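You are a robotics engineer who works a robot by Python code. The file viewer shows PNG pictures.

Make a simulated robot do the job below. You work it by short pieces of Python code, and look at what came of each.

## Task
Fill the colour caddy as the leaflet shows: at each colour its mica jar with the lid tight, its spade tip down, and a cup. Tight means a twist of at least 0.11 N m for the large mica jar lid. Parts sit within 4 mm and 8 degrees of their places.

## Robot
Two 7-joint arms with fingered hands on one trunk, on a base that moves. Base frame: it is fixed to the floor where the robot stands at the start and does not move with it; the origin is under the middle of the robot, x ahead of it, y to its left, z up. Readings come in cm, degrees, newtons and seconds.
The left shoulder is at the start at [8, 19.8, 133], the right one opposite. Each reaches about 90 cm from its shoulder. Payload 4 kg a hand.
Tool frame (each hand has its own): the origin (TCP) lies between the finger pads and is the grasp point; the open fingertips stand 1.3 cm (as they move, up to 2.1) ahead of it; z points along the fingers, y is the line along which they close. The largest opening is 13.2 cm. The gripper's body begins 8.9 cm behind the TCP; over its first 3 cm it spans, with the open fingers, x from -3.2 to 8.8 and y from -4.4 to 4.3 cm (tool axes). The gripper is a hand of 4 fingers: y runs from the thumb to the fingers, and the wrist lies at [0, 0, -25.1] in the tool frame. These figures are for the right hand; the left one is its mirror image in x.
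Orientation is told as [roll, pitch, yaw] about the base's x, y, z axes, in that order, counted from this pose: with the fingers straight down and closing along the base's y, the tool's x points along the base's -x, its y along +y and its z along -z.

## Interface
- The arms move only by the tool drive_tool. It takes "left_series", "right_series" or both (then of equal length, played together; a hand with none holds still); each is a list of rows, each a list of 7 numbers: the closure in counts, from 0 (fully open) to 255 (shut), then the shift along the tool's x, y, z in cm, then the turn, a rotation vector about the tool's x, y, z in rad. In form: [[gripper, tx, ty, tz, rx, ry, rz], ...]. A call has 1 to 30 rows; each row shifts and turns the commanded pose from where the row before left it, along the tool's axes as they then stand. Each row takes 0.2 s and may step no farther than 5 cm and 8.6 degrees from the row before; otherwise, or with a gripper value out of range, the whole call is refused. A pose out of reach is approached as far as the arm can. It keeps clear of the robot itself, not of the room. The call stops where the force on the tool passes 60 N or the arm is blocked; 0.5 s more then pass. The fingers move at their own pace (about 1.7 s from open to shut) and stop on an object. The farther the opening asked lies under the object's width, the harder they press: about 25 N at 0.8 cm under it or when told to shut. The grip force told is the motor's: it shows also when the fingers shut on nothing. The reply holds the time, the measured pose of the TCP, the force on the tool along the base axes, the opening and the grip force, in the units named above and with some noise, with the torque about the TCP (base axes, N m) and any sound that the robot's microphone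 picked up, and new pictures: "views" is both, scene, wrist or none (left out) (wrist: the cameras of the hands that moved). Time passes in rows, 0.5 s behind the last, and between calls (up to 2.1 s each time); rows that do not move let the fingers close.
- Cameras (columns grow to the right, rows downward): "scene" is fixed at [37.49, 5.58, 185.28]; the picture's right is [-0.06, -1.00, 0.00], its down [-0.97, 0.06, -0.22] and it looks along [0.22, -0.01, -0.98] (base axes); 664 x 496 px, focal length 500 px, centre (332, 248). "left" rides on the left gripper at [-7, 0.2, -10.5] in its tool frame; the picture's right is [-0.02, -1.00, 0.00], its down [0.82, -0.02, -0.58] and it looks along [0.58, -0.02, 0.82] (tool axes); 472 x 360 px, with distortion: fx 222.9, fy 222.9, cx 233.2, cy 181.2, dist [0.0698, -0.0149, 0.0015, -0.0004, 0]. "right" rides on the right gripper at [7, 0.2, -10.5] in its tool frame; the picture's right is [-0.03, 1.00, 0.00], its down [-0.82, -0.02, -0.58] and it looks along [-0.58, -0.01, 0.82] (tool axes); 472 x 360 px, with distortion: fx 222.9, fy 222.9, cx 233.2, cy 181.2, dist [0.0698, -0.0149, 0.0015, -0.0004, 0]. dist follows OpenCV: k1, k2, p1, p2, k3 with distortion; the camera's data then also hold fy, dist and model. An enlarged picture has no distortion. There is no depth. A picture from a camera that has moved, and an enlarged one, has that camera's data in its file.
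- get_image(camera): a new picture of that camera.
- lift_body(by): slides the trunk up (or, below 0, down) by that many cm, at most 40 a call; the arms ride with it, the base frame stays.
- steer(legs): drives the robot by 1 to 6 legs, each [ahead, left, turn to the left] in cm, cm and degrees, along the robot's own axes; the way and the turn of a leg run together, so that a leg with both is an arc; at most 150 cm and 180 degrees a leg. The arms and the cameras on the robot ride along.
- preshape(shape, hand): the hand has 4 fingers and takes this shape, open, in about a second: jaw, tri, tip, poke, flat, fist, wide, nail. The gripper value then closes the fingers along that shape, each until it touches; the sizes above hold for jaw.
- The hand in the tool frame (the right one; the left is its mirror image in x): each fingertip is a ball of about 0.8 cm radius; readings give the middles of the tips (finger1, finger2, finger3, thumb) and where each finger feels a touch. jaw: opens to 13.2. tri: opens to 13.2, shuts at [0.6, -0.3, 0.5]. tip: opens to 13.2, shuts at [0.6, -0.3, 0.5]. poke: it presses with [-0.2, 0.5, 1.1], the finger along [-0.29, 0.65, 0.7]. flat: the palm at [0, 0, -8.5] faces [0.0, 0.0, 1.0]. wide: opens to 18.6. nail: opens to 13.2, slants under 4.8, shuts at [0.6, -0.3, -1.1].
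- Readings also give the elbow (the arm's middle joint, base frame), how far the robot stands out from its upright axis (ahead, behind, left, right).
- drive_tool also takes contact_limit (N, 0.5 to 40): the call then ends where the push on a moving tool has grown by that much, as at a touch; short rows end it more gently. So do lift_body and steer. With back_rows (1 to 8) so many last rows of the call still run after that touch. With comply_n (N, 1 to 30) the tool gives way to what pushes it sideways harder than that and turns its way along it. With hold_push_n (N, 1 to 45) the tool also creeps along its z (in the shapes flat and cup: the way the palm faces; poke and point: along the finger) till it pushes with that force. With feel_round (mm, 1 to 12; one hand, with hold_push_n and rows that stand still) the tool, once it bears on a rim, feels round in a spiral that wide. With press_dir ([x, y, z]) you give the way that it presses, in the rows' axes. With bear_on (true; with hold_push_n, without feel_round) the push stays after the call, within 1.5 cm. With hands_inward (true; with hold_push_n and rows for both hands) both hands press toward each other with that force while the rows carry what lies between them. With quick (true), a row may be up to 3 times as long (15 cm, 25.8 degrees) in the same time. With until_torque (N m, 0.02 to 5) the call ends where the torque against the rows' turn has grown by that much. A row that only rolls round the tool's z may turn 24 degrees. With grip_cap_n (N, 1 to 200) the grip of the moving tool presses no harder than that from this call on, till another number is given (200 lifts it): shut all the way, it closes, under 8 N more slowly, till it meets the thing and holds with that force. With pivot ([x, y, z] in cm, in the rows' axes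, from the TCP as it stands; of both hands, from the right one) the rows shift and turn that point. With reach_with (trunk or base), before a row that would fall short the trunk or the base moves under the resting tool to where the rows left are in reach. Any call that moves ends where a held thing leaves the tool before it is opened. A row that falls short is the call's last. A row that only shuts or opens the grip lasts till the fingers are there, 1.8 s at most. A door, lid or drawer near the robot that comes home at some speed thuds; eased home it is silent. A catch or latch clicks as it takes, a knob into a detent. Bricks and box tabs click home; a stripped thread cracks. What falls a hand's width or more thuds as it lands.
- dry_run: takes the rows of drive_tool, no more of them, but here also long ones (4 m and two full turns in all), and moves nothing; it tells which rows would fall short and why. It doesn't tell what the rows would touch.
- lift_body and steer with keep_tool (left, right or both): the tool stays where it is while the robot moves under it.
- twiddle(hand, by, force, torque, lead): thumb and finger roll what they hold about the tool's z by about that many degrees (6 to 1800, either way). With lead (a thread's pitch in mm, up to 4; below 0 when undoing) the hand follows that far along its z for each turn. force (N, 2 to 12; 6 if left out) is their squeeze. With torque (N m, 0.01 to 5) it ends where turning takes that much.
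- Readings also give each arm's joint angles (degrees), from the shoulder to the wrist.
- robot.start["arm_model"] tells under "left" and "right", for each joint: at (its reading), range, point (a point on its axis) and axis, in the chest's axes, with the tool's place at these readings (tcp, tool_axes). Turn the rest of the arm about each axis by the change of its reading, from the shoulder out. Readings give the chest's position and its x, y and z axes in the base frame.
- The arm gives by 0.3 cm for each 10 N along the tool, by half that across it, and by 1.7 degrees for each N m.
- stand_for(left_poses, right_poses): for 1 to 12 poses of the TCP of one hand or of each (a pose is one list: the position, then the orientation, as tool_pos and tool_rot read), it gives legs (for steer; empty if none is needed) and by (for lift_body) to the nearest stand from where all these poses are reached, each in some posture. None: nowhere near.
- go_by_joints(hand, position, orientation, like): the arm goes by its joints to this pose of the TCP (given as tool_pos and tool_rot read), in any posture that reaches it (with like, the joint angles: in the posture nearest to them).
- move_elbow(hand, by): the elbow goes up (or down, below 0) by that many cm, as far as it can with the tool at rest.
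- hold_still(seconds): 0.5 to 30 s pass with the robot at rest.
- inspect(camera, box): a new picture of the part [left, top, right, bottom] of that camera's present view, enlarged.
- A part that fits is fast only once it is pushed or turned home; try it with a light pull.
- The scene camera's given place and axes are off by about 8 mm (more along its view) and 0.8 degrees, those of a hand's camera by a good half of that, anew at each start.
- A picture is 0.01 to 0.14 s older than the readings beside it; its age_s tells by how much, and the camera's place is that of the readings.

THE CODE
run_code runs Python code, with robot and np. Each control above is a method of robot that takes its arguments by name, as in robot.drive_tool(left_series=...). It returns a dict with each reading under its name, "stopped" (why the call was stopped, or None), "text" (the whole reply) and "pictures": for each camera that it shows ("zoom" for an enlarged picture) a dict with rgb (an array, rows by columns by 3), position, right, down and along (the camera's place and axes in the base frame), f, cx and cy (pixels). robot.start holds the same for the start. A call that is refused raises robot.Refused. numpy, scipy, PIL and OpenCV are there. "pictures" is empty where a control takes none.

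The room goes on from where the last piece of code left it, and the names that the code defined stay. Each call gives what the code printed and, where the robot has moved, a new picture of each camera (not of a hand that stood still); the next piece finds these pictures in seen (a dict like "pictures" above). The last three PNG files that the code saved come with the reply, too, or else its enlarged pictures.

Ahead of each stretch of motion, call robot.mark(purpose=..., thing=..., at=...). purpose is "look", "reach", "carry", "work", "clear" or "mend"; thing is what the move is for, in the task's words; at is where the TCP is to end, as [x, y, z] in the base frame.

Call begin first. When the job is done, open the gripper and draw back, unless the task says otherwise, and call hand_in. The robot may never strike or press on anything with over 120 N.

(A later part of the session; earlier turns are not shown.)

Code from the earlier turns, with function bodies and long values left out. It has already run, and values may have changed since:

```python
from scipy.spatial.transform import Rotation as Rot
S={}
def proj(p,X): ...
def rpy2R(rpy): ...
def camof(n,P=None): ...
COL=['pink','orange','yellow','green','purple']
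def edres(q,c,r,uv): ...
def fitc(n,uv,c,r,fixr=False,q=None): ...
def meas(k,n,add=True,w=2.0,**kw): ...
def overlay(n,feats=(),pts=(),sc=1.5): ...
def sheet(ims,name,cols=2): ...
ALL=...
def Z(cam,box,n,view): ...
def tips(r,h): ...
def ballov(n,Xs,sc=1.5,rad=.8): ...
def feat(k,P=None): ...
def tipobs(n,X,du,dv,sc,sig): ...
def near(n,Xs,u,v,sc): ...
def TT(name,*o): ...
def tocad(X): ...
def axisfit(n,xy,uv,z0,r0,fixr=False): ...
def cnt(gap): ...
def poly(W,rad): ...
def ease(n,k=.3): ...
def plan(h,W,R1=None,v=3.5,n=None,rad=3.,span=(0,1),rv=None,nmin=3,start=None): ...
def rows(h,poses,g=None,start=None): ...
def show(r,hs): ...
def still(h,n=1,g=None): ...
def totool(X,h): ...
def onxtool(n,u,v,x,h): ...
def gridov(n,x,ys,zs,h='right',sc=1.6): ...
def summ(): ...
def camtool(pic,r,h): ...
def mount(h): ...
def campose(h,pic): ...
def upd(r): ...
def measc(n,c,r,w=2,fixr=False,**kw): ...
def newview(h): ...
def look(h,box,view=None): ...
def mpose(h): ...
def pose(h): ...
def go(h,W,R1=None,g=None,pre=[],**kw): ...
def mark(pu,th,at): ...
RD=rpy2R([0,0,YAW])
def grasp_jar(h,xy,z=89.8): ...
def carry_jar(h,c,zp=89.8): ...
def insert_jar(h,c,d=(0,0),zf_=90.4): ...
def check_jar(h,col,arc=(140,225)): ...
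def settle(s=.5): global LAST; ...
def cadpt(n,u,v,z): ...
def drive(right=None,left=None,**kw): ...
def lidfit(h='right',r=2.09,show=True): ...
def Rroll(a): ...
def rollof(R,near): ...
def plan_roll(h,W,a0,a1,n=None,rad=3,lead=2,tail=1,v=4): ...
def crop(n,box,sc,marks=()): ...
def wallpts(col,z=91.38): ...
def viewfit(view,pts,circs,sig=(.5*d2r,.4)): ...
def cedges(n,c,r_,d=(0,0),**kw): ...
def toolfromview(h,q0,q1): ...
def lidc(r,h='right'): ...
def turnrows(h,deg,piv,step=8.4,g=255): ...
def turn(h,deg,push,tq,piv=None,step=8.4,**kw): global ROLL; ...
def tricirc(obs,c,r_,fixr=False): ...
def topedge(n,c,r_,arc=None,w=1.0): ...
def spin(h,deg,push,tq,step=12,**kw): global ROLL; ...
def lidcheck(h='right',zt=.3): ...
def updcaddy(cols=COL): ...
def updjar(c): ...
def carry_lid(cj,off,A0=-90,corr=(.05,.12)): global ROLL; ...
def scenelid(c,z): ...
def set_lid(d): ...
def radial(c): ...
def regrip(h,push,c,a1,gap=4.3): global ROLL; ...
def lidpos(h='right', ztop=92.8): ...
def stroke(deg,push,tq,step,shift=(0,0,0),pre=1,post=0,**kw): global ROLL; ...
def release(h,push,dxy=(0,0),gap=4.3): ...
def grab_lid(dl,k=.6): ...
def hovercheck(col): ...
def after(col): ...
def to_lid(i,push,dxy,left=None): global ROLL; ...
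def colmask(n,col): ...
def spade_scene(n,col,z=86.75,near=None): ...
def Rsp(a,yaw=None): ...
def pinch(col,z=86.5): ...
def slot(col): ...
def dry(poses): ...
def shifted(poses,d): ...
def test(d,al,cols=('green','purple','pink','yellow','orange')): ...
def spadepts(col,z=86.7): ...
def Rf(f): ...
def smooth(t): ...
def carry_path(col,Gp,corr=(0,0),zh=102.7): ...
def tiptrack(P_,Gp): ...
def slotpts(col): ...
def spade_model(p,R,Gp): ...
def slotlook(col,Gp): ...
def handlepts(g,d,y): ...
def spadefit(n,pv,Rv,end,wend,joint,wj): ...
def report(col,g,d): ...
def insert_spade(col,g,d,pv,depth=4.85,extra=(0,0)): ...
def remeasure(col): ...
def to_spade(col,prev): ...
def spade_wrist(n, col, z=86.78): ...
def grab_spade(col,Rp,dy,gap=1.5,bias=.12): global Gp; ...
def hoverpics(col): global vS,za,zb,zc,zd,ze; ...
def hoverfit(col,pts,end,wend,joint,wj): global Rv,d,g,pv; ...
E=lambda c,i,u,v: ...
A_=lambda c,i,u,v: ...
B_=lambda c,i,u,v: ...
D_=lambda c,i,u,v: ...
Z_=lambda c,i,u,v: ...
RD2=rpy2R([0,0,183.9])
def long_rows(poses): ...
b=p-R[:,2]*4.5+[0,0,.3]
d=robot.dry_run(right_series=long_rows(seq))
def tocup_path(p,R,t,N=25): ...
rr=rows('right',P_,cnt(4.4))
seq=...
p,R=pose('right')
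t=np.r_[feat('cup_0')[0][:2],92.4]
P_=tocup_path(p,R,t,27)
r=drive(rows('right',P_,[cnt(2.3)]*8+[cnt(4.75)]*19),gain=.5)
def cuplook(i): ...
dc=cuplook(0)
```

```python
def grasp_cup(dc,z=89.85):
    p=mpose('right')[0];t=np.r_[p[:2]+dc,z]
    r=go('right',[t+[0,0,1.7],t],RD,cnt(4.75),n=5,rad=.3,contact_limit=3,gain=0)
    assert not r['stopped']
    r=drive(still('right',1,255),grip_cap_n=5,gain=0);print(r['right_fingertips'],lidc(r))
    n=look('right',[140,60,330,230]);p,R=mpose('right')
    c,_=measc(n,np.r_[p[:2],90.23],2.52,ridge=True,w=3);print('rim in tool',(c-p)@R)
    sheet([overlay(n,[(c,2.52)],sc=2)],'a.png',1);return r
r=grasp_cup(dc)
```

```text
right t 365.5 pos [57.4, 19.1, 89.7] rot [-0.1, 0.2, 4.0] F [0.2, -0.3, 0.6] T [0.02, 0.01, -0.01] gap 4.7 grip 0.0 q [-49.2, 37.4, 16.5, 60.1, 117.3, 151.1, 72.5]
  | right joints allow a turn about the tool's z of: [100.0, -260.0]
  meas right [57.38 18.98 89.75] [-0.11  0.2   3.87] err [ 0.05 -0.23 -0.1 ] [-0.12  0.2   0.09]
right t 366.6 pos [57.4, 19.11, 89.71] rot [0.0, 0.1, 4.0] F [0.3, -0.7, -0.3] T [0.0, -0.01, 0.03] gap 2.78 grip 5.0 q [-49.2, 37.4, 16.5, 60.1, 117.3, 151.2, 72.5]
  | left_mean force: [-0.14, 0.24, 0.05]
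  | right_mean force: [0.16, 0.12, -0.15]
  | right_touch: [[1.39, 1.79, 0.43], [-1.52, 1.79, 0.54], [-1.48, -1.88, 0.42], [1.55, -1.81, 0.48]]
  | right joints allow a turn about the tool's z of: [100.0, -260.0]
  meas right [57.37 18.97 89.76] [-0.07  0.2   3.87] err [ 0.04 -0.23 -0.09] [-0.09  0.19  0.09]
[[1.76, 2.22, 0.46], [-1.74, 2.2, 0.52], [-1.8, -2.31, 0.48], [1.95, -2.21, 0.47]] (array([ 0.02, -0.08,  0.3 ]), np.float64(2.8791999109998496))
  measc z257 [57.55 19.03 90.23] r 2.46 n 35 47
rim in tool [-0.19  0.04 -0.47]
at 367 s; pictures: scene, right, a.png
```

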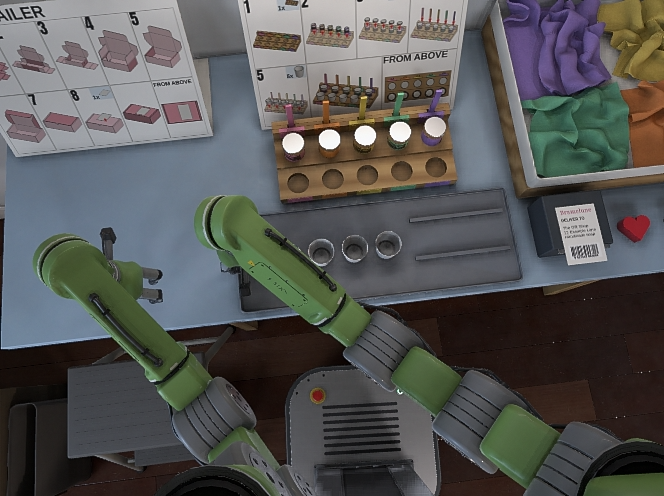

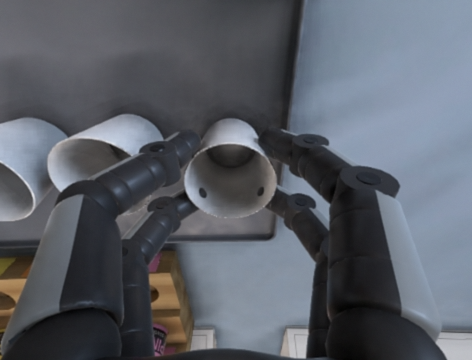

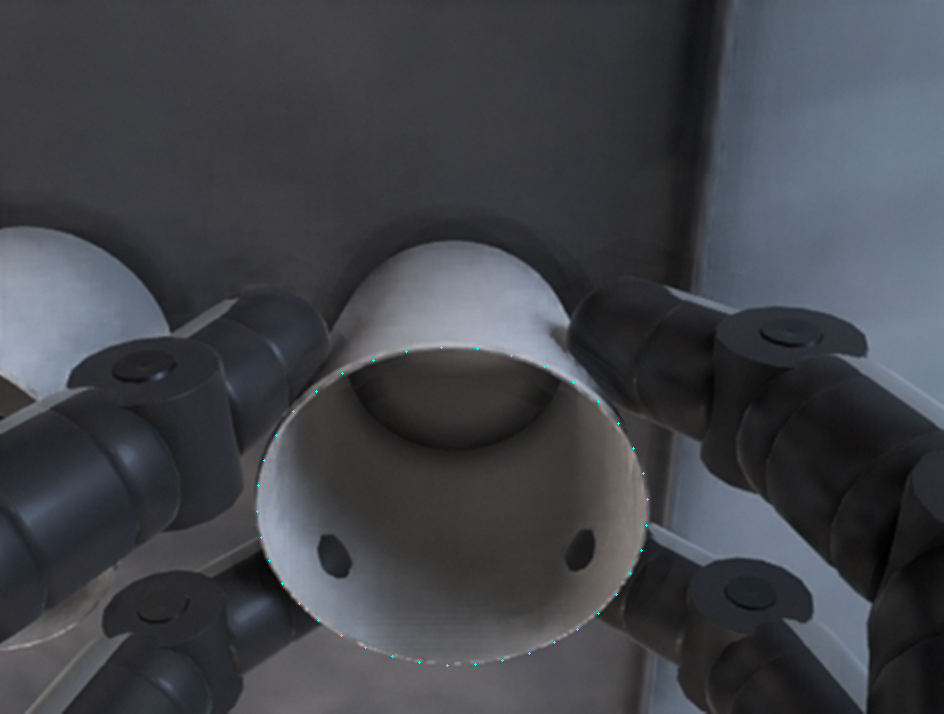

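```python
def carry_cup(col,d=(0,0)):
    hh=feat('hf_'+col)[0];p=pose('right')[0];t=np.r_[hh[:2]+np.array(d),92.9]
    mark('carry','cup',np.r_[hh[:2],90.7])
    r=go('right',[np.r_[p[:2],95.8],np.r_[t[:2],95.3],t],RD,v=3.0,rad=[3.2,2.2],grip_cap_n=3.5);print(t,r['right_fingertips'])
    return r
def check_cup(col,arc=(125,240)):
    n=look('right',[170,85,295,235]);p,R=mpose('right')
    hc,_=meas('hf_'+col,n,pol=1,arc=arc,add=False)
    c,r1=measc(n,p+R@[0,0,-.47],2.5,ridge=True,w=3);print('rim in tool',(c-p)@R)
    c2,r2=measc(n,p+R@[0,0,4.5],1.98,pol=-1,arc=arc,fixr=True,w=3);print('base in tool',(c2-p)@R,'hole - base',(hc-c2)[:2],'hole - tcp',(hc-p)[:2])
    sheet([overlay(n,ALL+[(c,r1),(c2,r2)],sc=2)],'a.png',1);return n,hc,c2
col='pink'
r=carry_cup(col)
n,hc,cb=check_cup(col)
```

```text
right t 369.4 pos [73.57, 10.09, 92.84] rot [-0.1, -0.1, 3.9] F [0.7, -0.2, 0.0] T [-0.01, -0.02, 0.02] gap 2.94 grip 3.5 q [-32.1, 60.4, 2.3, 43.0, 130.4, 133.6, 68.7]
  | right_touch: [[1.37, 1.83, 0.37], [-1.51, 1.81, 0.4], [-1.44, -1.94, 0.43], [1.51, -1.77, 0.38]]
  | right joints allow a turn about the tool's z of: [100.0, -250.0]
  meas right [73.66  9.86 92.74] [-0.18 -0.1   3.85] err [ 0.2  -0.19 -0.16] [-0.17 -0.12  0.07]
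[73.46 10.05 92.9 ] [[1.76, 2.22, 0.46], [-1.89, 2.11, 0.44], [-1.85, -2.43, 0.47], [1.95, -2.21, 0.47]]
hf_pink z258 d [ 0.02 -0.1 ] r 2.23 n 23 23 rms 0.13
  measc z258 [73.88  9.87 93.21] r 2.53 n 35 59
rim in tool [-0.22 -0.   -0.47]
  measc z258 [73.86  9.84 88.24] r 1.98 n 21 23
base in tool [-0.18 -0.02  4.5 ] hole - base [-0.38  0.11] hole - tcp [-0.19  0.09]
at 369 s; pictures: scene, right, a.png
```

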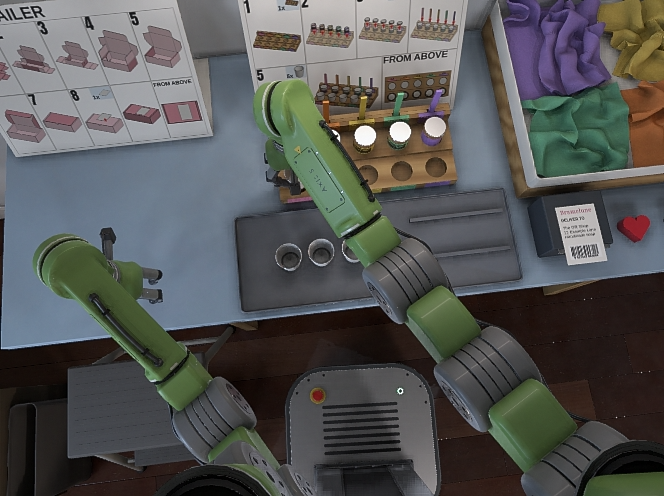

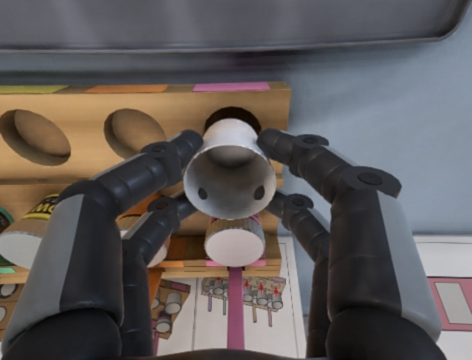

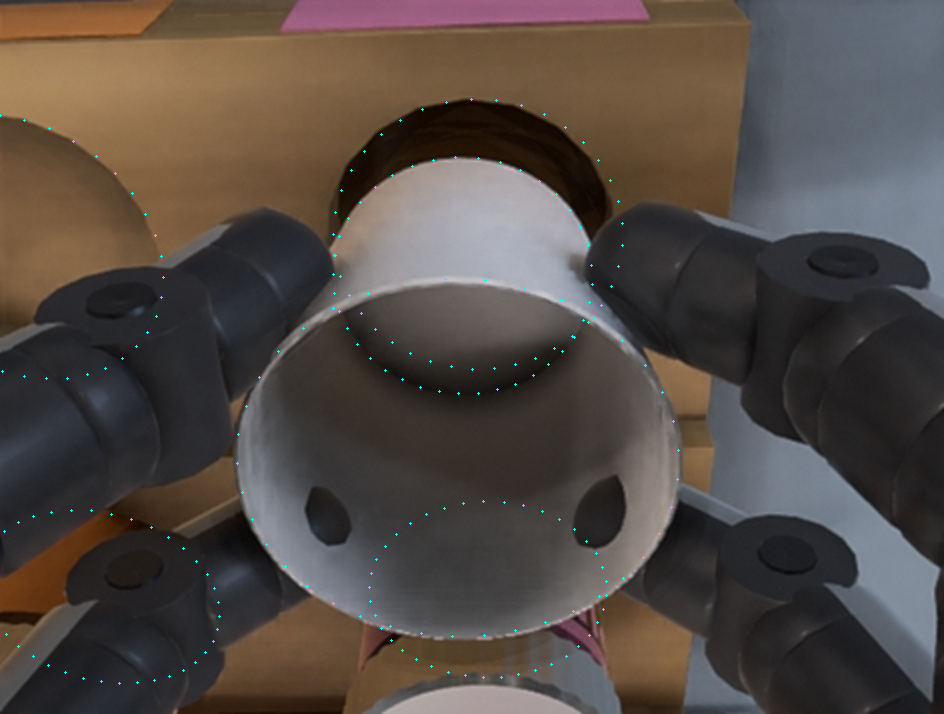

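```python
def insert_cup(d,z=90.6):
    pm=mpose('right')[0];p=pose('right')[0];t=np.r_[pm[:2]+np.array(d),z]
    r=go('right',[np.r_[t[:2],p[2]-.35],t],RD,n=6,rad=.2,contact_limit=2.5,gain=0);print(t,r['right_fingertips'])
    n=look('right',[170,85,295,235]);sheet([overlay(n,ALL,sc=2)],'a.png',1);return r
r=insert_cup((-.32,.11))
```

```text
right t 371.1 pos [73.4, 10.07, 90.69] rot [-0.2, -0.1, 3.9] F [-0.5, -0.5, 0.1] T [0.03, -0.01, 0.01] gap 2.94 grip 3.8 q [-32.4, 59.6, 0.5, 43.2, 133.2, 129.4, 71.7]
  | right_touch: [[1.36, 1.85, 0.35], [-1.56, 1.79, 0.43], [-1.42, -1.91, 0.41], [1.5, -1.78, 0.43]]
  | right joints allow a turn about the tool's z of: [100.0, -250.0]
  meas right [73.4 10.  90.7] [-0.1  -0.11  3.92] err [0.06 0.03 0.1 ] [-0.09 -0.11  0.14]
[73.34  9.97 90.6 ] [[1.76, 2.22, 0.46], [-1.89, 2.11, 0.44], [-1.85, -2.43, 0.47], [1.95, -2.21, 0.47]]
at 371 s; pictures: scene, right, a.png
```

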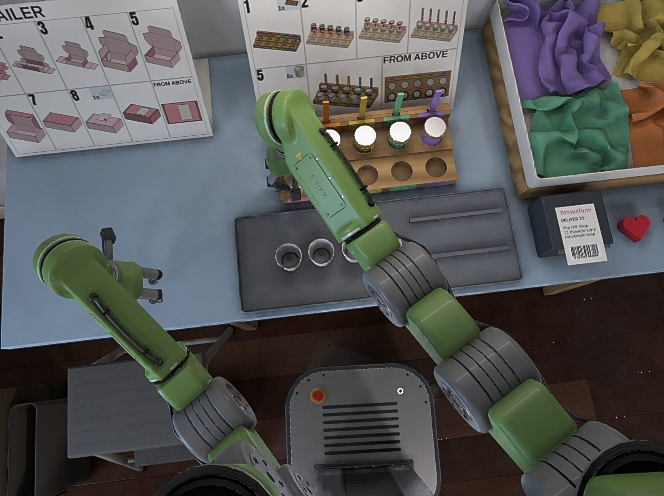

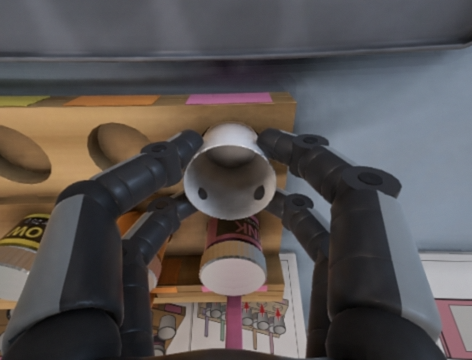

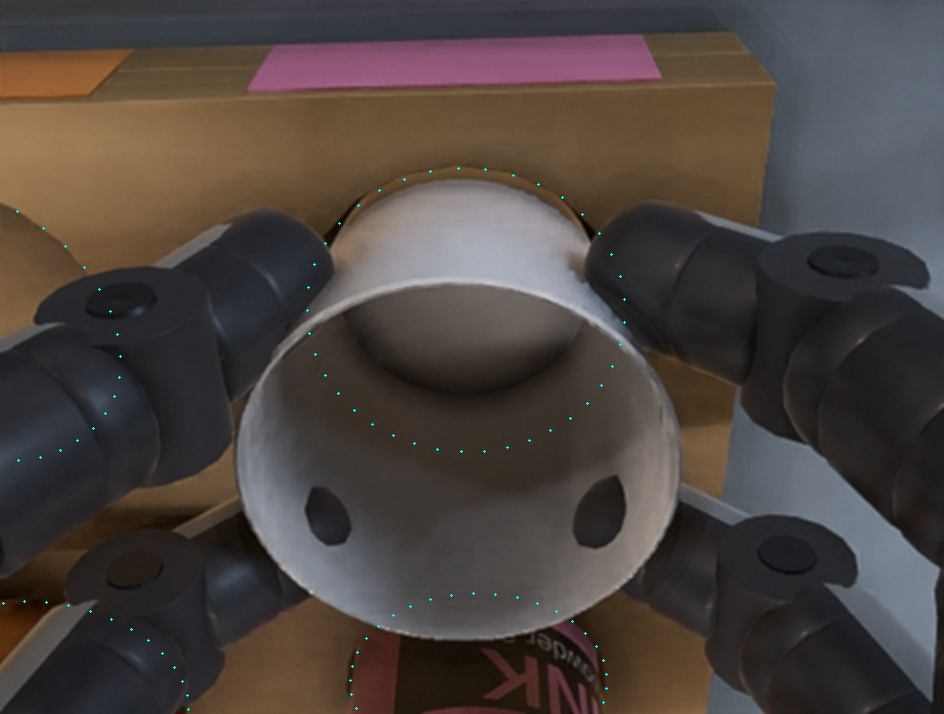

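```python
def next_cup(i):
    p,R=pose('right')
    mark('clear','cup',p+[0,0,3])
    r=drive(still('right',1,cnt(4.75)),gain=0)
    t=np.r_[feat('cup_%d'%i)[0][:2],92.4]
    mark('reach','cup',np.r_[t[:2],89.85])
    r=go('right',[np.r_[p[:2],95],np.r_[t[:2],94.5],t],RD,v=3.2,rad=[2.2,2.1])
    return cuplook(i)
def seated(col):
    hh=feat('hf_'+col)[0];c=np.r_[hh[:2],91.08];u,v=proj(camof('s0'),c)[0];n=look('scene',[u-24,v-18,u+24,v+18])
    c2,r2=measc(n,c,2.48,ridge=True);print(col,'cup rim - pocket',(c2-c)[:2]);return overlay(n,[(c,2.5)],sc=.9)
dc=next_cup(1)
sheet([seated('pink')],'b.png',1)
```

```text
right t 372.3 pos [73.39, 10.07, 90.69] rot [-0.1, -0.1, 3.9] F [0.3, 0.4, 0.2] T [-0.01, 0.05, 0.03] gap 4.73 grip 0.1 q [-32.4, 59.6, 0.5, 43.2, 133.2, 129.4, 71.7]
  | left_mean force: [-0.06, -0.11, -0.06]
  | right_mean force: [0.16, -0.02, 0.02]
  | right joints allow a turn about the tool's z of: [100.0, -250.0]
  meas right [73.39 10.   90.71] [-0.08 -0.09  3.91] err [0.05 0.04 0.11] [-0.07 -0.1   0.13]
right t 374.4 pos [57.84, 12.6, 92.31] rot [-0.1, -0.2, 3.9] F [0.2, 0.2, 1.1] T [-0.03, -0.01, 0.01] gap 4.73 grip 0.0 q [-44.3, 18.5, 46.2, 53.6, 105.4, 164.1, 55.9]
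  | right joints allow a turn about the tool's z of: [110.0, -260.0]
  meas right [57.72 12.56 92.38] [-0.2  -0.19  3.82] err [-0.01  0.01 -0.02] [-0.19 -0.21  0.04]
cup_1 z260 d [-0.12 -0.27] r 2.52 n 33 57 rms 0.13
cup - tcp [-0.1  -0.28]
  measc z261 [73.54 10.08 91.08] r 2.48 n 72 72
pink cup rim - pocket [0.09 0.03]
at 374 s; pictures: scene, right, a.png, b.png
```

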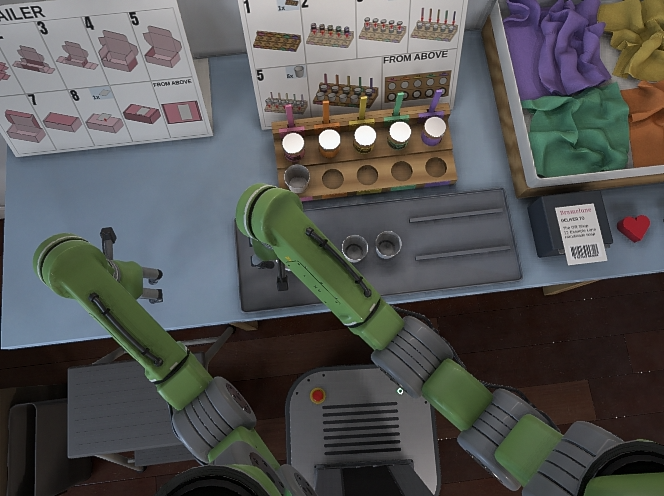

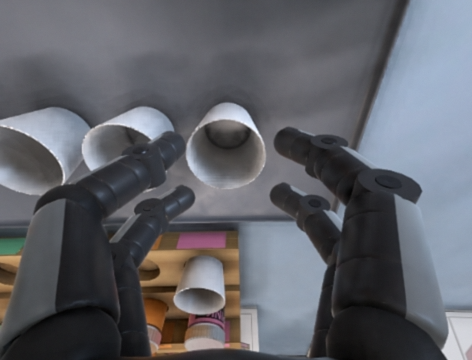

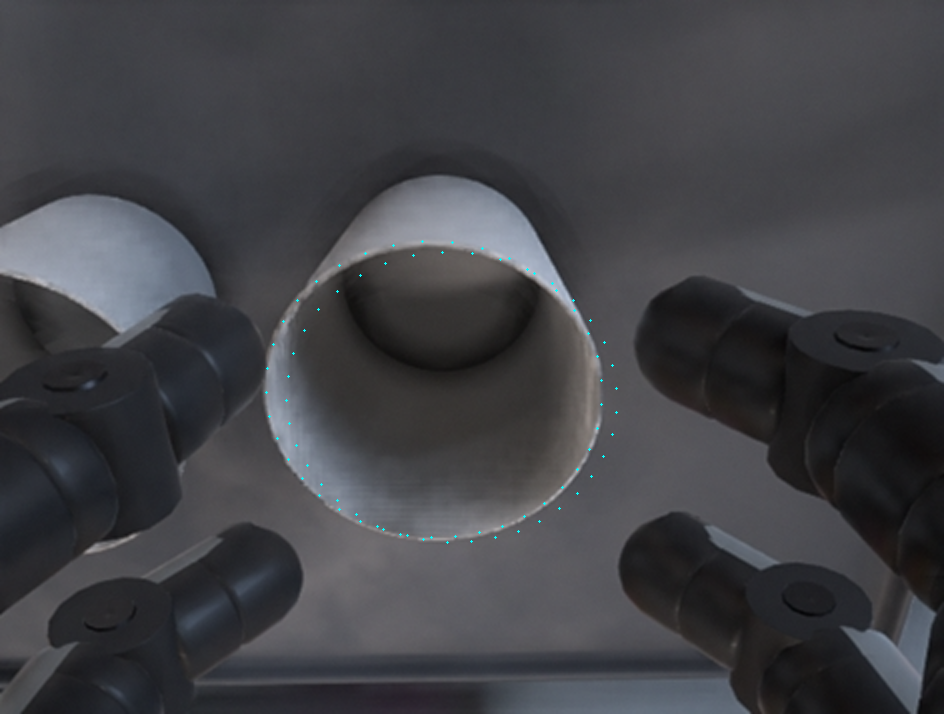

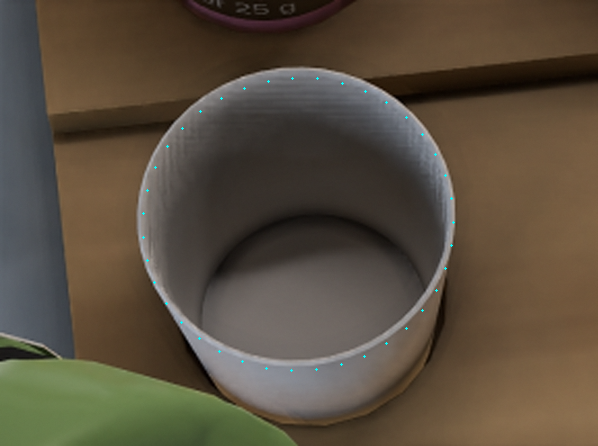

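```python
def grasp_cup(dc,z=89.85):
    p=mpose('right')[0];t=np.r_[p[:2]+dc,z]
    r=go('right',[t+[0,0,1.7],t],RD,cnt(4.75),n=5,rad=.3,contact_limit=3,gain=0)
    assert not r['stopped']
    r=drive(still('right',1,255),grip_cap_n=3.5,gain=0);print(r['right_fingertips'],lidc(r))
    n=look('right',[140,60,330,230]);p,R=mpose('right')
    c,_=measc(n,np.r_[p[:2],90.23],2.52,ridge=True,w=3);print('rim in tool',(c-p)@R)
    sheet([overlay(n,[(c,2.52)],sc=2)],'a.png',1);return r
r=grasp_cup(dc+[-.08,0])
col='orange';hh=feat('hf_'+col)[0];p=pose('right')[0];t=np.r_[hh[:2],92.9]
print(robot.dry_run(right_series=rows('right',plan('right',[np.r_[p[:2],95.8],np.r_[t[:2],95.3],t],RD,v=3.0,rad=[3.2,2.2])))['text'])
```

```text
right t 375.9 pos [57.61, 12.26, 89.85] rot [-0.2, -0.1, 3.9] F [-0.6, 0.9, -0.8] T [0.02, -0.02, 0.01] gap 4.73 grip 0.0 q [-44.2, 18.1, 40.5, 57.8, 111.4, 157.5, 61.8]
  | right joints allow a turn about the tool's z of: [110.0, -260.0]
  meas right [57.62 12.3  89.87] [-0.11 -0.12  3.91] err [0.09 0.02 0.02] [-0.1  -0.13  0.13]
right t 377.0 pos [57.6, 12.25, 89.86] rot [-0.1, -0.1, 3.9] F [0.0, -0.1, -0.5] T [0.01, -0.01, 0.01] gap 3.05 grip 3.4 q [-44.2, 18.0, 40.5, 57.9, 111.5, 157.5, 61.8]
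  | left_mean force: [0.13, -0.15, -0.01]
  | right_mean force: [-0.12, -0.21, 0.4]
  | right_touch: [[1.45, 1.93, 0.49], [-1.49, 1.88, 0.35], [-1.47, -1.92, 0.43], [1.41, -1.91, 0.54]]
  | right joints allow a turn about the tool's z of: [110.0, -260.0]
  meas right [57.62 12.3  89.88] [-0.07 -0.15  3.93] err [0.08 0.02 0.03] [-0.06 -0.16  0.16]
[[1.82, 2.3, 0.52], [-1.8, 2.24, 0.49], [-1.73, -2.38, 0.49], [1.79, -2.29, 0.53]] (array([ 0.01, -0.01,  0.3 ]), np.float64(2.9137294475535422))
  measc z262 [57.79 12.39 90.23] r 2.46 n 38 48
rim in tool [-0.18  0.08 -0.35]
every row is in reach
right fingertips at the last pose, as now bent (base frame): [[72.1, 5.1, 92.5], [75.7, 5.3, 92.5], [76.0, 0.6, 92.5], [72.4, 0.5, 92.5]]
at 377 s; pictures: scene, right, a.png
```

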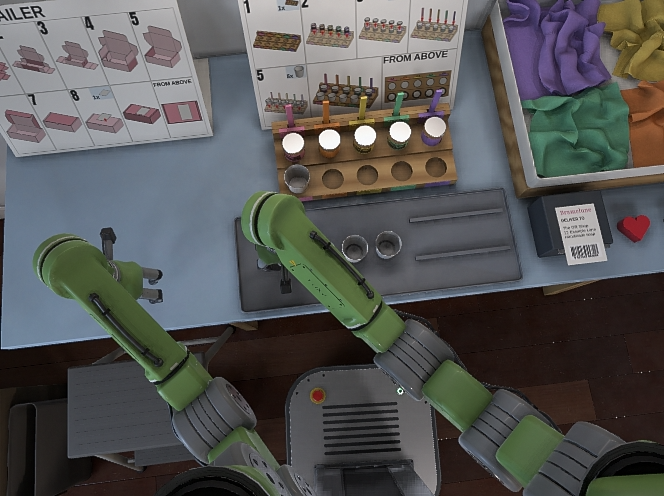

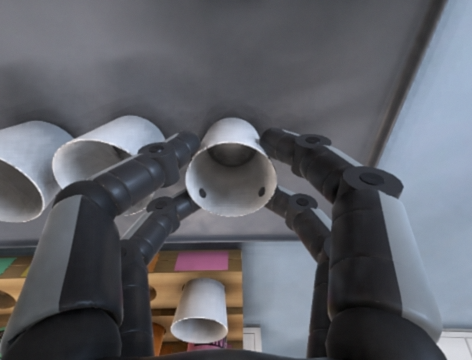

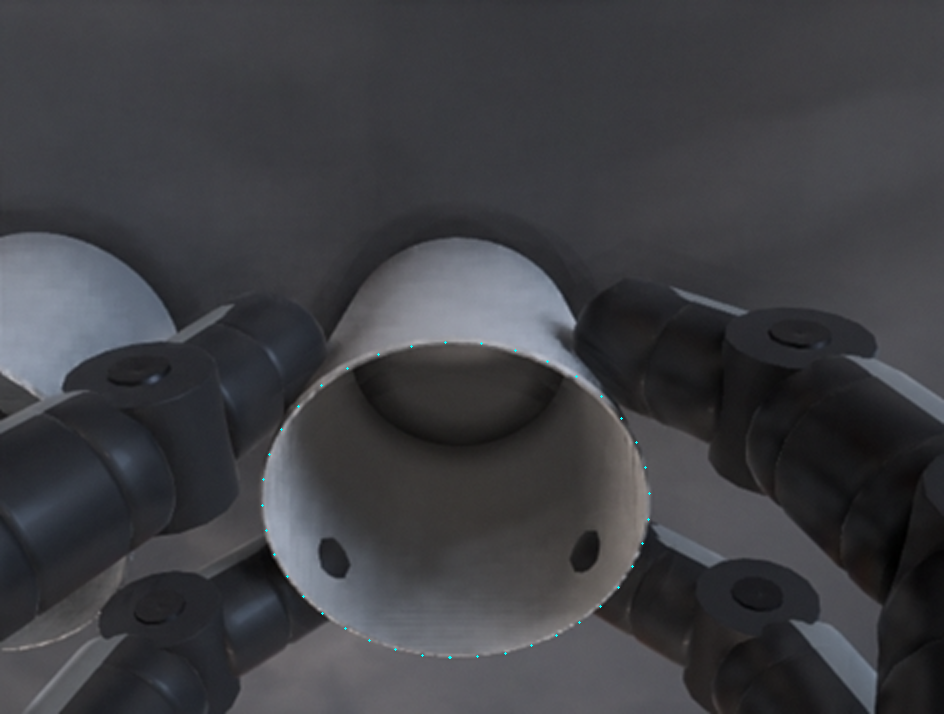

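```python
r=carry_cup(col,(-.2,-.1))
n,hc,cb=check_cup(col)
```

```text
right t 379.7 pos [73.78, 2.92, 92.97] rot [-0.1, -0.1, 3.9] F [0.1, -0.7, -0.1] T [0.01, -0.04, 0.03] gap 3.05 grip 4.0 q [-26.2, 44.0, 22.1, 44.3, 123.8, 142.8, 56.1]
  | right_touch: [[1.4, 1.79, 0.53], [-1.55, 1.88, 0.44], [-1.31, -1.89, 0.4], [1.42, -1.86, 0.34]]
  | right joints allow a turn about the tool's z of: [120.0, -240.0]
  meas right [73.92  3.   92.78] [-0.16 -0.08  3.93] err [ 0.16  0.23 -0.12] [-0.16 -0.09  0.16]
[73.75  2.77 92.9 ] [[1.82, 2.3, 0.52], [-1.73, 2.21, 0.54], [-1.73, -2.38, 0.49], [1.73, -2.22, 0.47]]
hf_orange z263 d [-0.02  0.11] r 2.23 n 22 23 rms 0.14
  measc z263 [74.    3.07 93.25] r 2.49 n 30 48
rim in tool [-0.09  0.07 -0.47]
  measc z263 [74.06  3.07 88.28] r 1.98 n 23 23
base in tool [-0.14  0.07  4.5 ] hole - base [-0.13 -0.08] hole - tcp [ 0.01 -0.02]
at 380 s; pictures: scene, right, a.png
```

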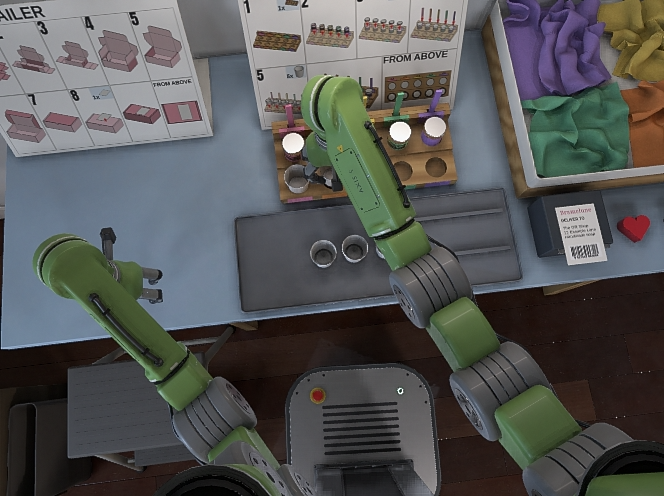

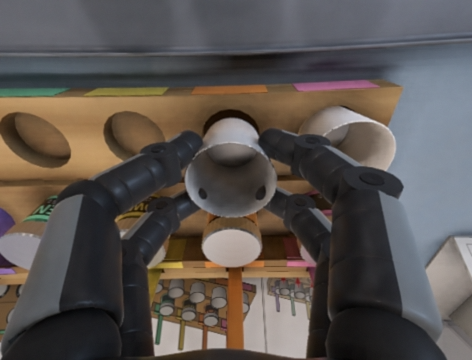

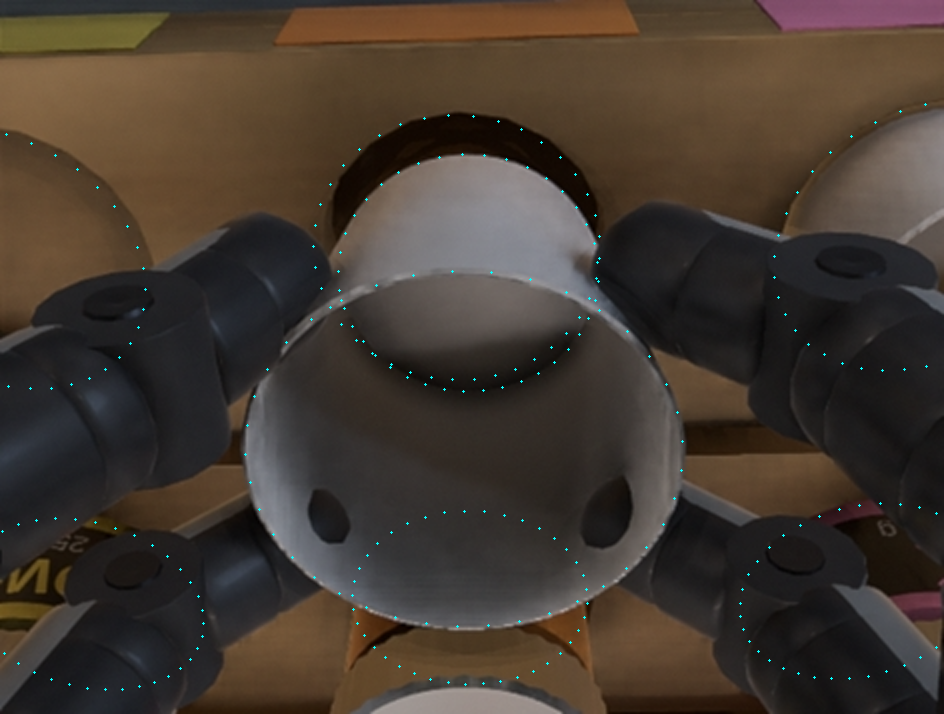

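```python
r=insert_cup((-.13,-.1),z=90.68)
assert not r['stopped'] and abs(r['right_force'][2] if 'right_force' in r else 0)<2.5
import shutil;sheet([overlay('z%d'%(len(S)-1),ALL,sc=1.5)],'c.png',1)
dc=next_cup(2)
sheet([seated('pink'),seated('orange')],'b.png',2)
```

```text
right t 381.2 pos [73.79, 2.88, 90.8] rot [-0.1, -0.2, 3.9] F [-0.3, -1.8, 0.5] T [-0.03, -0.01, 0.04] gap 3.03 grip 3.7 q [-26.3, 43.5, 19.2, 45.8, 126.7, 138.8, 59.1]
  | right_touch: [[1.4, 1.77, 0.42], [-1.52, 1.89, 0.44], [-1.38, -1.93, 0.41], [1.5, -1.89, 0.42]]
  | right joints allow a turn about the tool's z of: [110.0, -240.0]
  meas right [73.7   2.94 90.77] [-0.1  -0.18  3.85] err [-0.09  0.04  0.09] [-0.08 -0.19  0.08]
[73.79  2.9  90.68] [[1.82, 2.3, 0.52], [-1.73, 2.21, 0.54], [-1.73, -2.38, 0.49], [1.73, -2.22, 0.47]]
right t 382.7 pos [73.76, 2.89, 90.79] rot [-0.1, -0.1, 3.9] F [-0.3, -0.9, 1.3] T [0.09, 0.02, 0.01] gap 4.72 grip 0.1 q [-26.2, 43.5, 19.3, 45.9, 126.8, 138.8, 59.1]
  | left_mean force: [0.27, -0.21, -0.12]
  | right_mean force: [0.24, -0.67, 0.56]
  | right_touch: [[1.31, 5.07, -0.7], [-1.26, 5.06, -0.71], -, -]
  | right joints allow a turn about the tool's z of: [110.0, -240.0]
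  meas right [73.66  2.95 90.76] [-0.02 -0.15  3.85] err [-0.13  0.05  0.08] [-0.01 -0.15  0.08]
right t 385.2 pos [58.13, 5.84, 92.55] rot [0.0, 0.0, 3.9] F [0.3, 0.4, -0.1] T [0.0, 0.01, 0.02] gap 4.75 grip 0.0 q [-38.0, 3.3, 65.7, 49.3, 105.6, 164.1, 49.7]
  | right joints allow a turn about the tool's z of: [120.0, -240.0]
  meas right [58.09  5.94 92.5 ] [ 0.07 -0.06  3.88] err [-0.09 -0.04  0.1 ] [ 0.07 -0.05  0.1 ]
cup_2 z265 d [-0.23 -0.4 ] r 2.51 n 13 16 rms 0.10
cup - tcp [-0.15 -0.36]
  measc z266 [73.41 10.14 91.08] r 2.47 n 48 50
pink cup rim - pocket [-0.05  0.09]
  measc z267 [73.93  2.98 91.08] r 2.48 n 61 65
orange cup rim - pocket [-0.03  0.1 ]
at 385 s; pictures: scene, right, c.png, a.png, b.png
```

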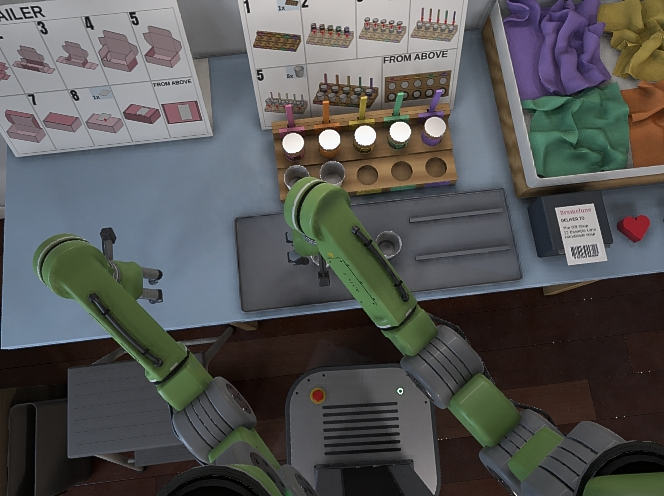

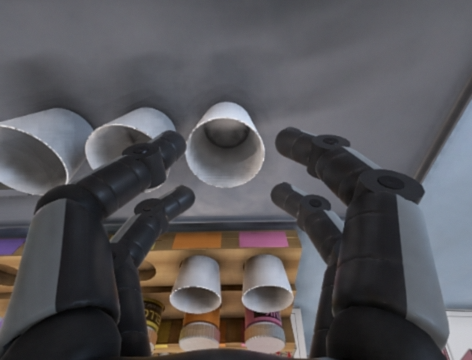

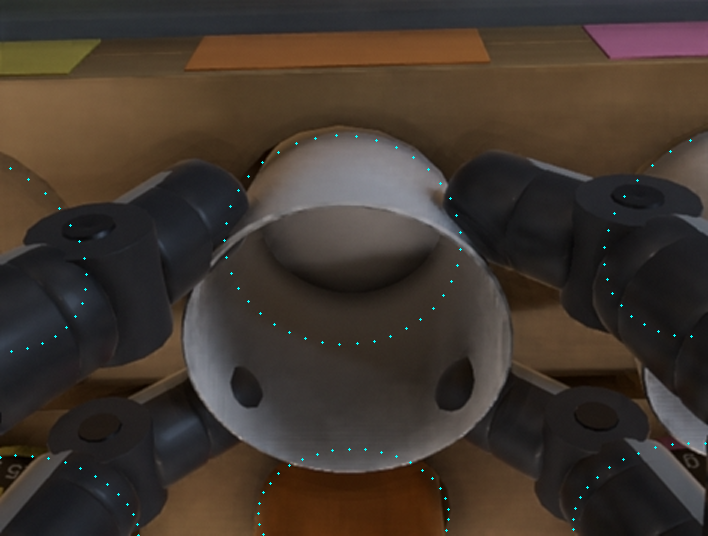

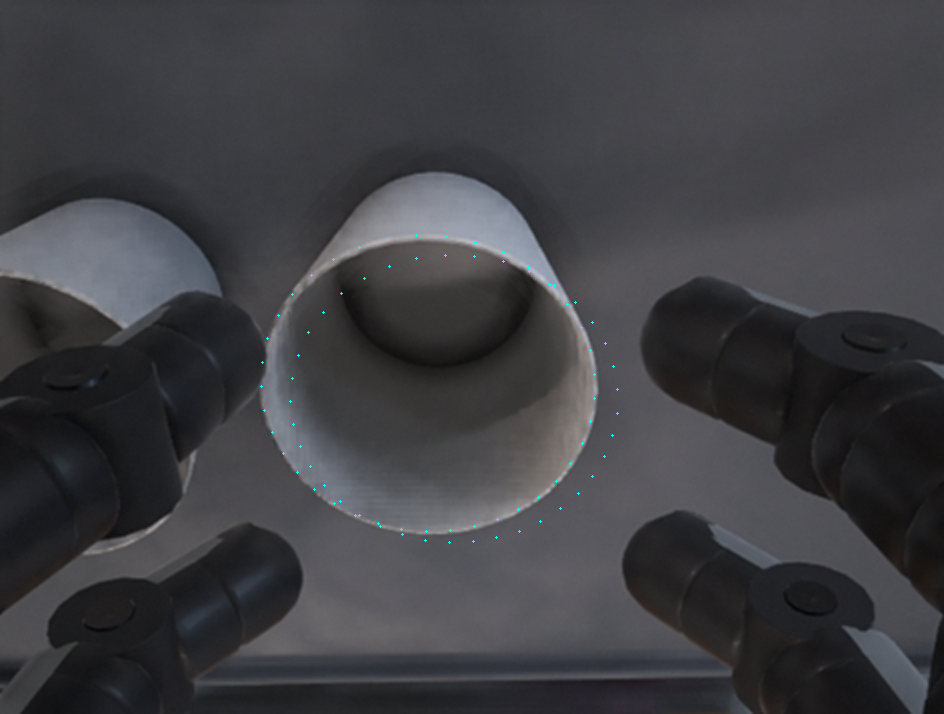

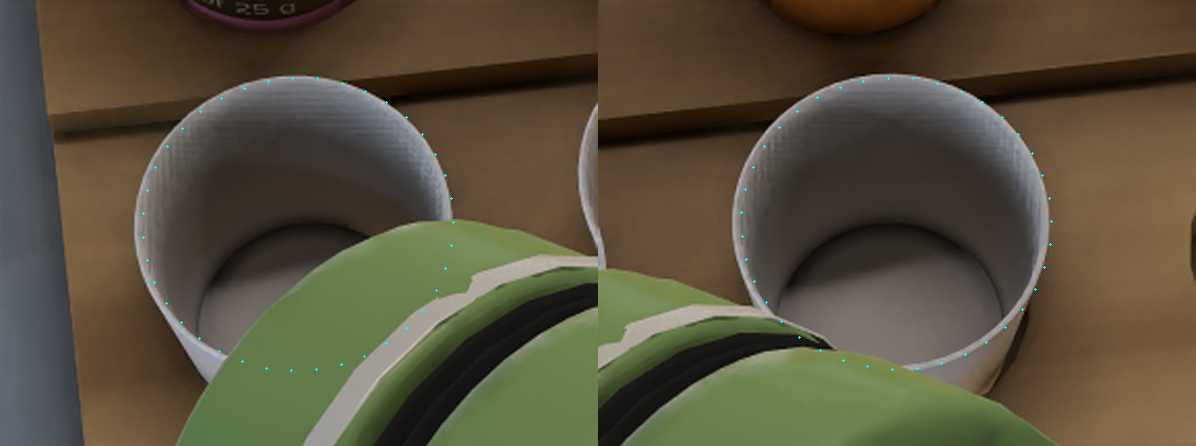

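```python
def next_cup(i):
    p,R=pose('right')
    mark('clear','cup',p+[0,0,3])
    r=drive(still('right',1,cnt(4.3)),gain=0)
    t=np.r_[feat('cup_%d'%i)[0][:2]+[-.2,-.3],92.3]
    mark('reach','cup',np.r_[t[:2],89.85])
    P_=plan('right',[np.r_[p[:2],95],np.r_[t[:2],94.2],t],RD,v=3.2,rad=[2.2,1.9])
    r=drive(rows('right',P_,[cnt(4.3)]*4+[cnt(4.75)]*(len(P_)-4)))
    return cuplook(i)
r=grasp_cup(dc+[-.08,0])
assert abs(lidc(r)[1]-2.9)<.2
col='yellow'
hh=feat('hf_'+col)[0];p=pose('right')[0];t=np.r_[hh[:2],92.9]
print(robot.dry_run(right_series=rows('right',plan('right',[np.r_[p[:2],95.8],np.r_[t[:2],95.3],t],RD,v=3.0,rad=[3.2,2.2])))['text'])
r=carry_cup(col,(-.25,-.1))
n,hc,cb=check_cup(col)
```

```text
right t 386.9 pos [57.82, 5.57, 89.87] rot [0.0, 0.0, 3.9] F [-0.4, -0.5, 0.5] T [-0.03, 0.0, -0.02] gap 4.75 grip 0.0 q [-37.9, 2.3, 60.1, 54.1, 111.7, 157.5, 55.6]
  | right joints allow a turn about the tool's z of: [120.0, -250.0]
  meas right [57.9   5.69 89.98] [-0.09  0.08  3.82] err [0.03 0.1  0.13] [-0.1   0.07  0.05]
right t 388.1 pos [57.83, 5.57, 89.89] rot [0.1, 0.0, 3.9] F [-0.5, 0.0, 0.8] T [-0.01, -0.03, -0.01] gap 3.23 grip 3.3 q [-37.9, 2.3, 60.1, 54.1, 111.7, 157.5, 55.6]
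  | left_mean force: [-0.16, -0.1, -0.01]
  | right_mean force: [0.02, -0.03, 0.09]
  | right_touch: [[1.42, 1.95, 0.4], [-1.38, 1.97, 0.42], [-1.43, -1.87, 0.34], [1.43, -1.82, 0.41]]
  | right joints allow a turn about the tool's z of: [120.0, -250.0]
  meas right [57.9   5.68 89.99] [-0.07  0.06  3.84] err [0.04 0.09 0.14] [-0.08  0.06  0.06]
[[1.8, 2.43, 0.58], [-1.85, 2.46, 0.49], [-1.74, -2.47, 0.48], [1.95, -2.29, 0.54]] (array([-0.03,  0.02,  0.3 ]), np.float64(3.0332399916446424))
  measc z268 [58.04  5.78 90.23] r 2.51 n 41 53
rim in tool [-0.15  0.09 -0.24]
every row is in reach
right fingertips at the last pose, as now bent (base frame): [[72.5, -2.0, 92.5], [76.1, -1.8, 92.5], [76.4, -6.6, 92.4], [72.7, -6.7, 92.4]]
right t 390.6 pos [74.27, -4.41, 92.92] rot [0.0, 0.1, 3.9] F [0.2, -0.4, 0.7] T [0.01, 0.01, 0.02] gap 3.02 grip 3.5 q [-19.2, 33.1, 38.5, 40.2, 121.7, 145.8, 46.9]
  | right_touch: [[1.45, 1.95, 0.42], [-1.49, 1.92, 0.43], [-1.37, -1.91, 0.37], [1.47, -1.82, 0.34]]
  | right joints allow a turn about the tool's z of: [140.0, -230.0]
  meas right [74.32 -4.37 92.92] [0.12 0.11 3.77] err [0.12 0.03 0.02] [ 0.12  0.11 -0.  ]
[74.2  -4.41 92.9 ] [[1.76, 2.26, 0.54], [-1.8, 2.32, 0.43], [-1.74, -2.47, 0.48], [1.84, -2.23, 0.48]]
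hf_yellow z269 d [0.04 0.01] r 2.23 n 23 23 rms 0.13
  measc z269 [74.37 -4.25 93.39] r 2.47 n 36 52
rim in tool [-0.05  0.12 -0.47]
  measc z269 [74.43 -4.26 88.42] r 1.98 n 22 23
base in tool [-0.13  0.09  4.5 ] hole - base [ 0.06 -0.03] hole - tcp [0.17 0.08]
at 391 s; pictures: scene, right, a.png
```

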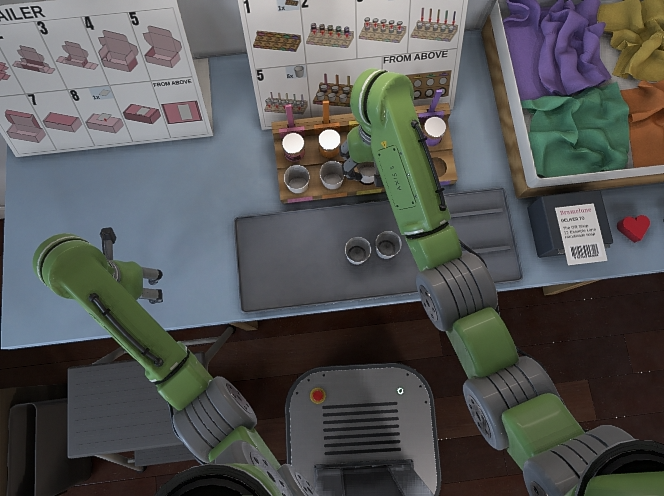

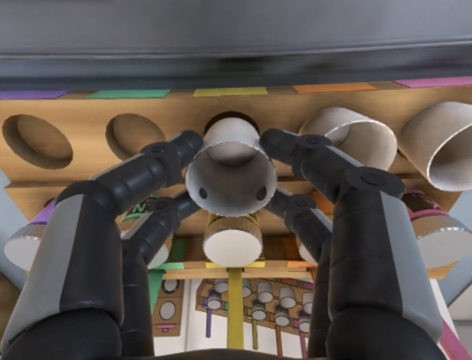

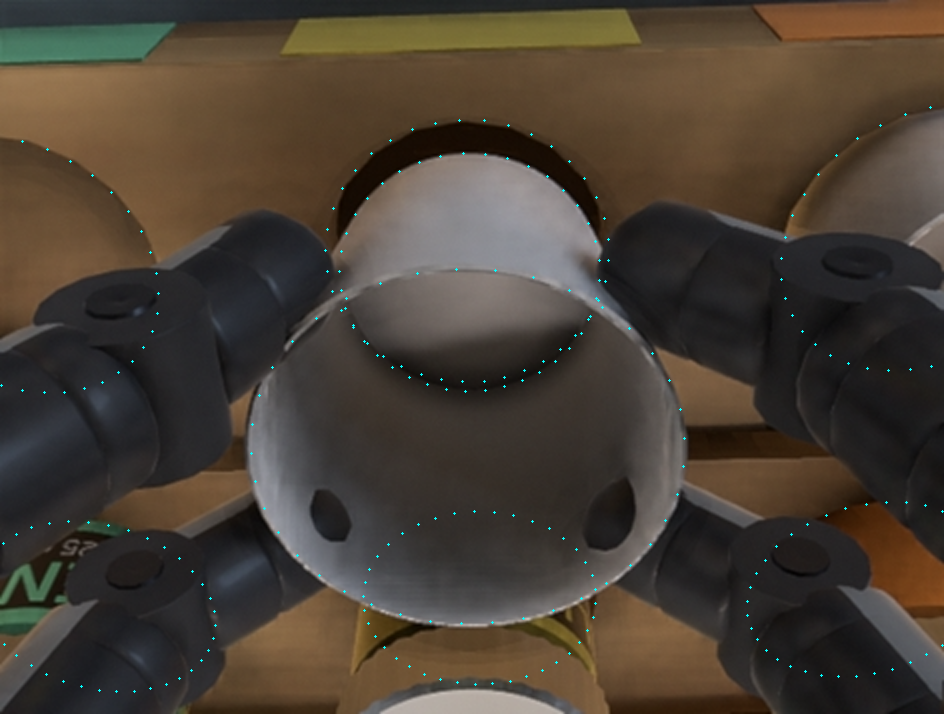

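```python
r=insert_cup((.04,-.05),z=90.75)
ims=[];CN={}
for i in (3,4):
    c,r_=feat('cup_%d'%i);u,v=proj(camof('s0'),c)[0];n=look('scene',[u-28,v-21,u+28,v+21])
    c1,_=measc(n,c+([-.25,-.5,0] if i==3 else [0,0,0]),r_,ridge=True,w=3);CN[i]=c1;print(c1-c);ims.append(overlay(n,feats=[(c1,2.5)],sc=.9))
sheet(ims,'b.png',2);print(np.linalg.norm(CN[3]-CN[4]))
```

```text
right t 392.1 pos [74.37, -4.51, 90.79] rot [0.1, 0.0, 3.9] F [-0.3, -0.2, 0.7] T [0.0, 0.0, 0.02] gap 3.02 grip 3.3 q [-19.1, 33.1, 34.5, 42.4, 124.8, 141.8, 49.9]
  | right_touch: [[1.37, 1.89, 0.35], [-1.47, 1.88, 0.38], [-1.45, -1.93, 0.42], [1.52, -1.76, 0.46]]
  | right joints allow a turn about the tool's z of: [130.0, -230.0]
  meas right [74.35 -4.39 90.76] [0.06 0.03 3.87] err [-0.02  0.03  0.01] [0.06 0.03 0.09]
[74.36 -4.42 90.75] [[1.76, 2.26, 0.54], [-1.8, 2.32, 0.43], [-1.74, -2.47, 0.48], [1.84, -2.23, 0.48]]
  measc z271 [58.17 -1.17 90.23] r 2.48 n 60 72
[-0.45 -0.58  0.  ]
  measc z272 [59.05 -7.19 90.23] r 2.48 n 65 72
[-0.01 -0.01  0.  ]
6.084097719763488
at 392 s; pictures: scene, right, a.png, b.png
```

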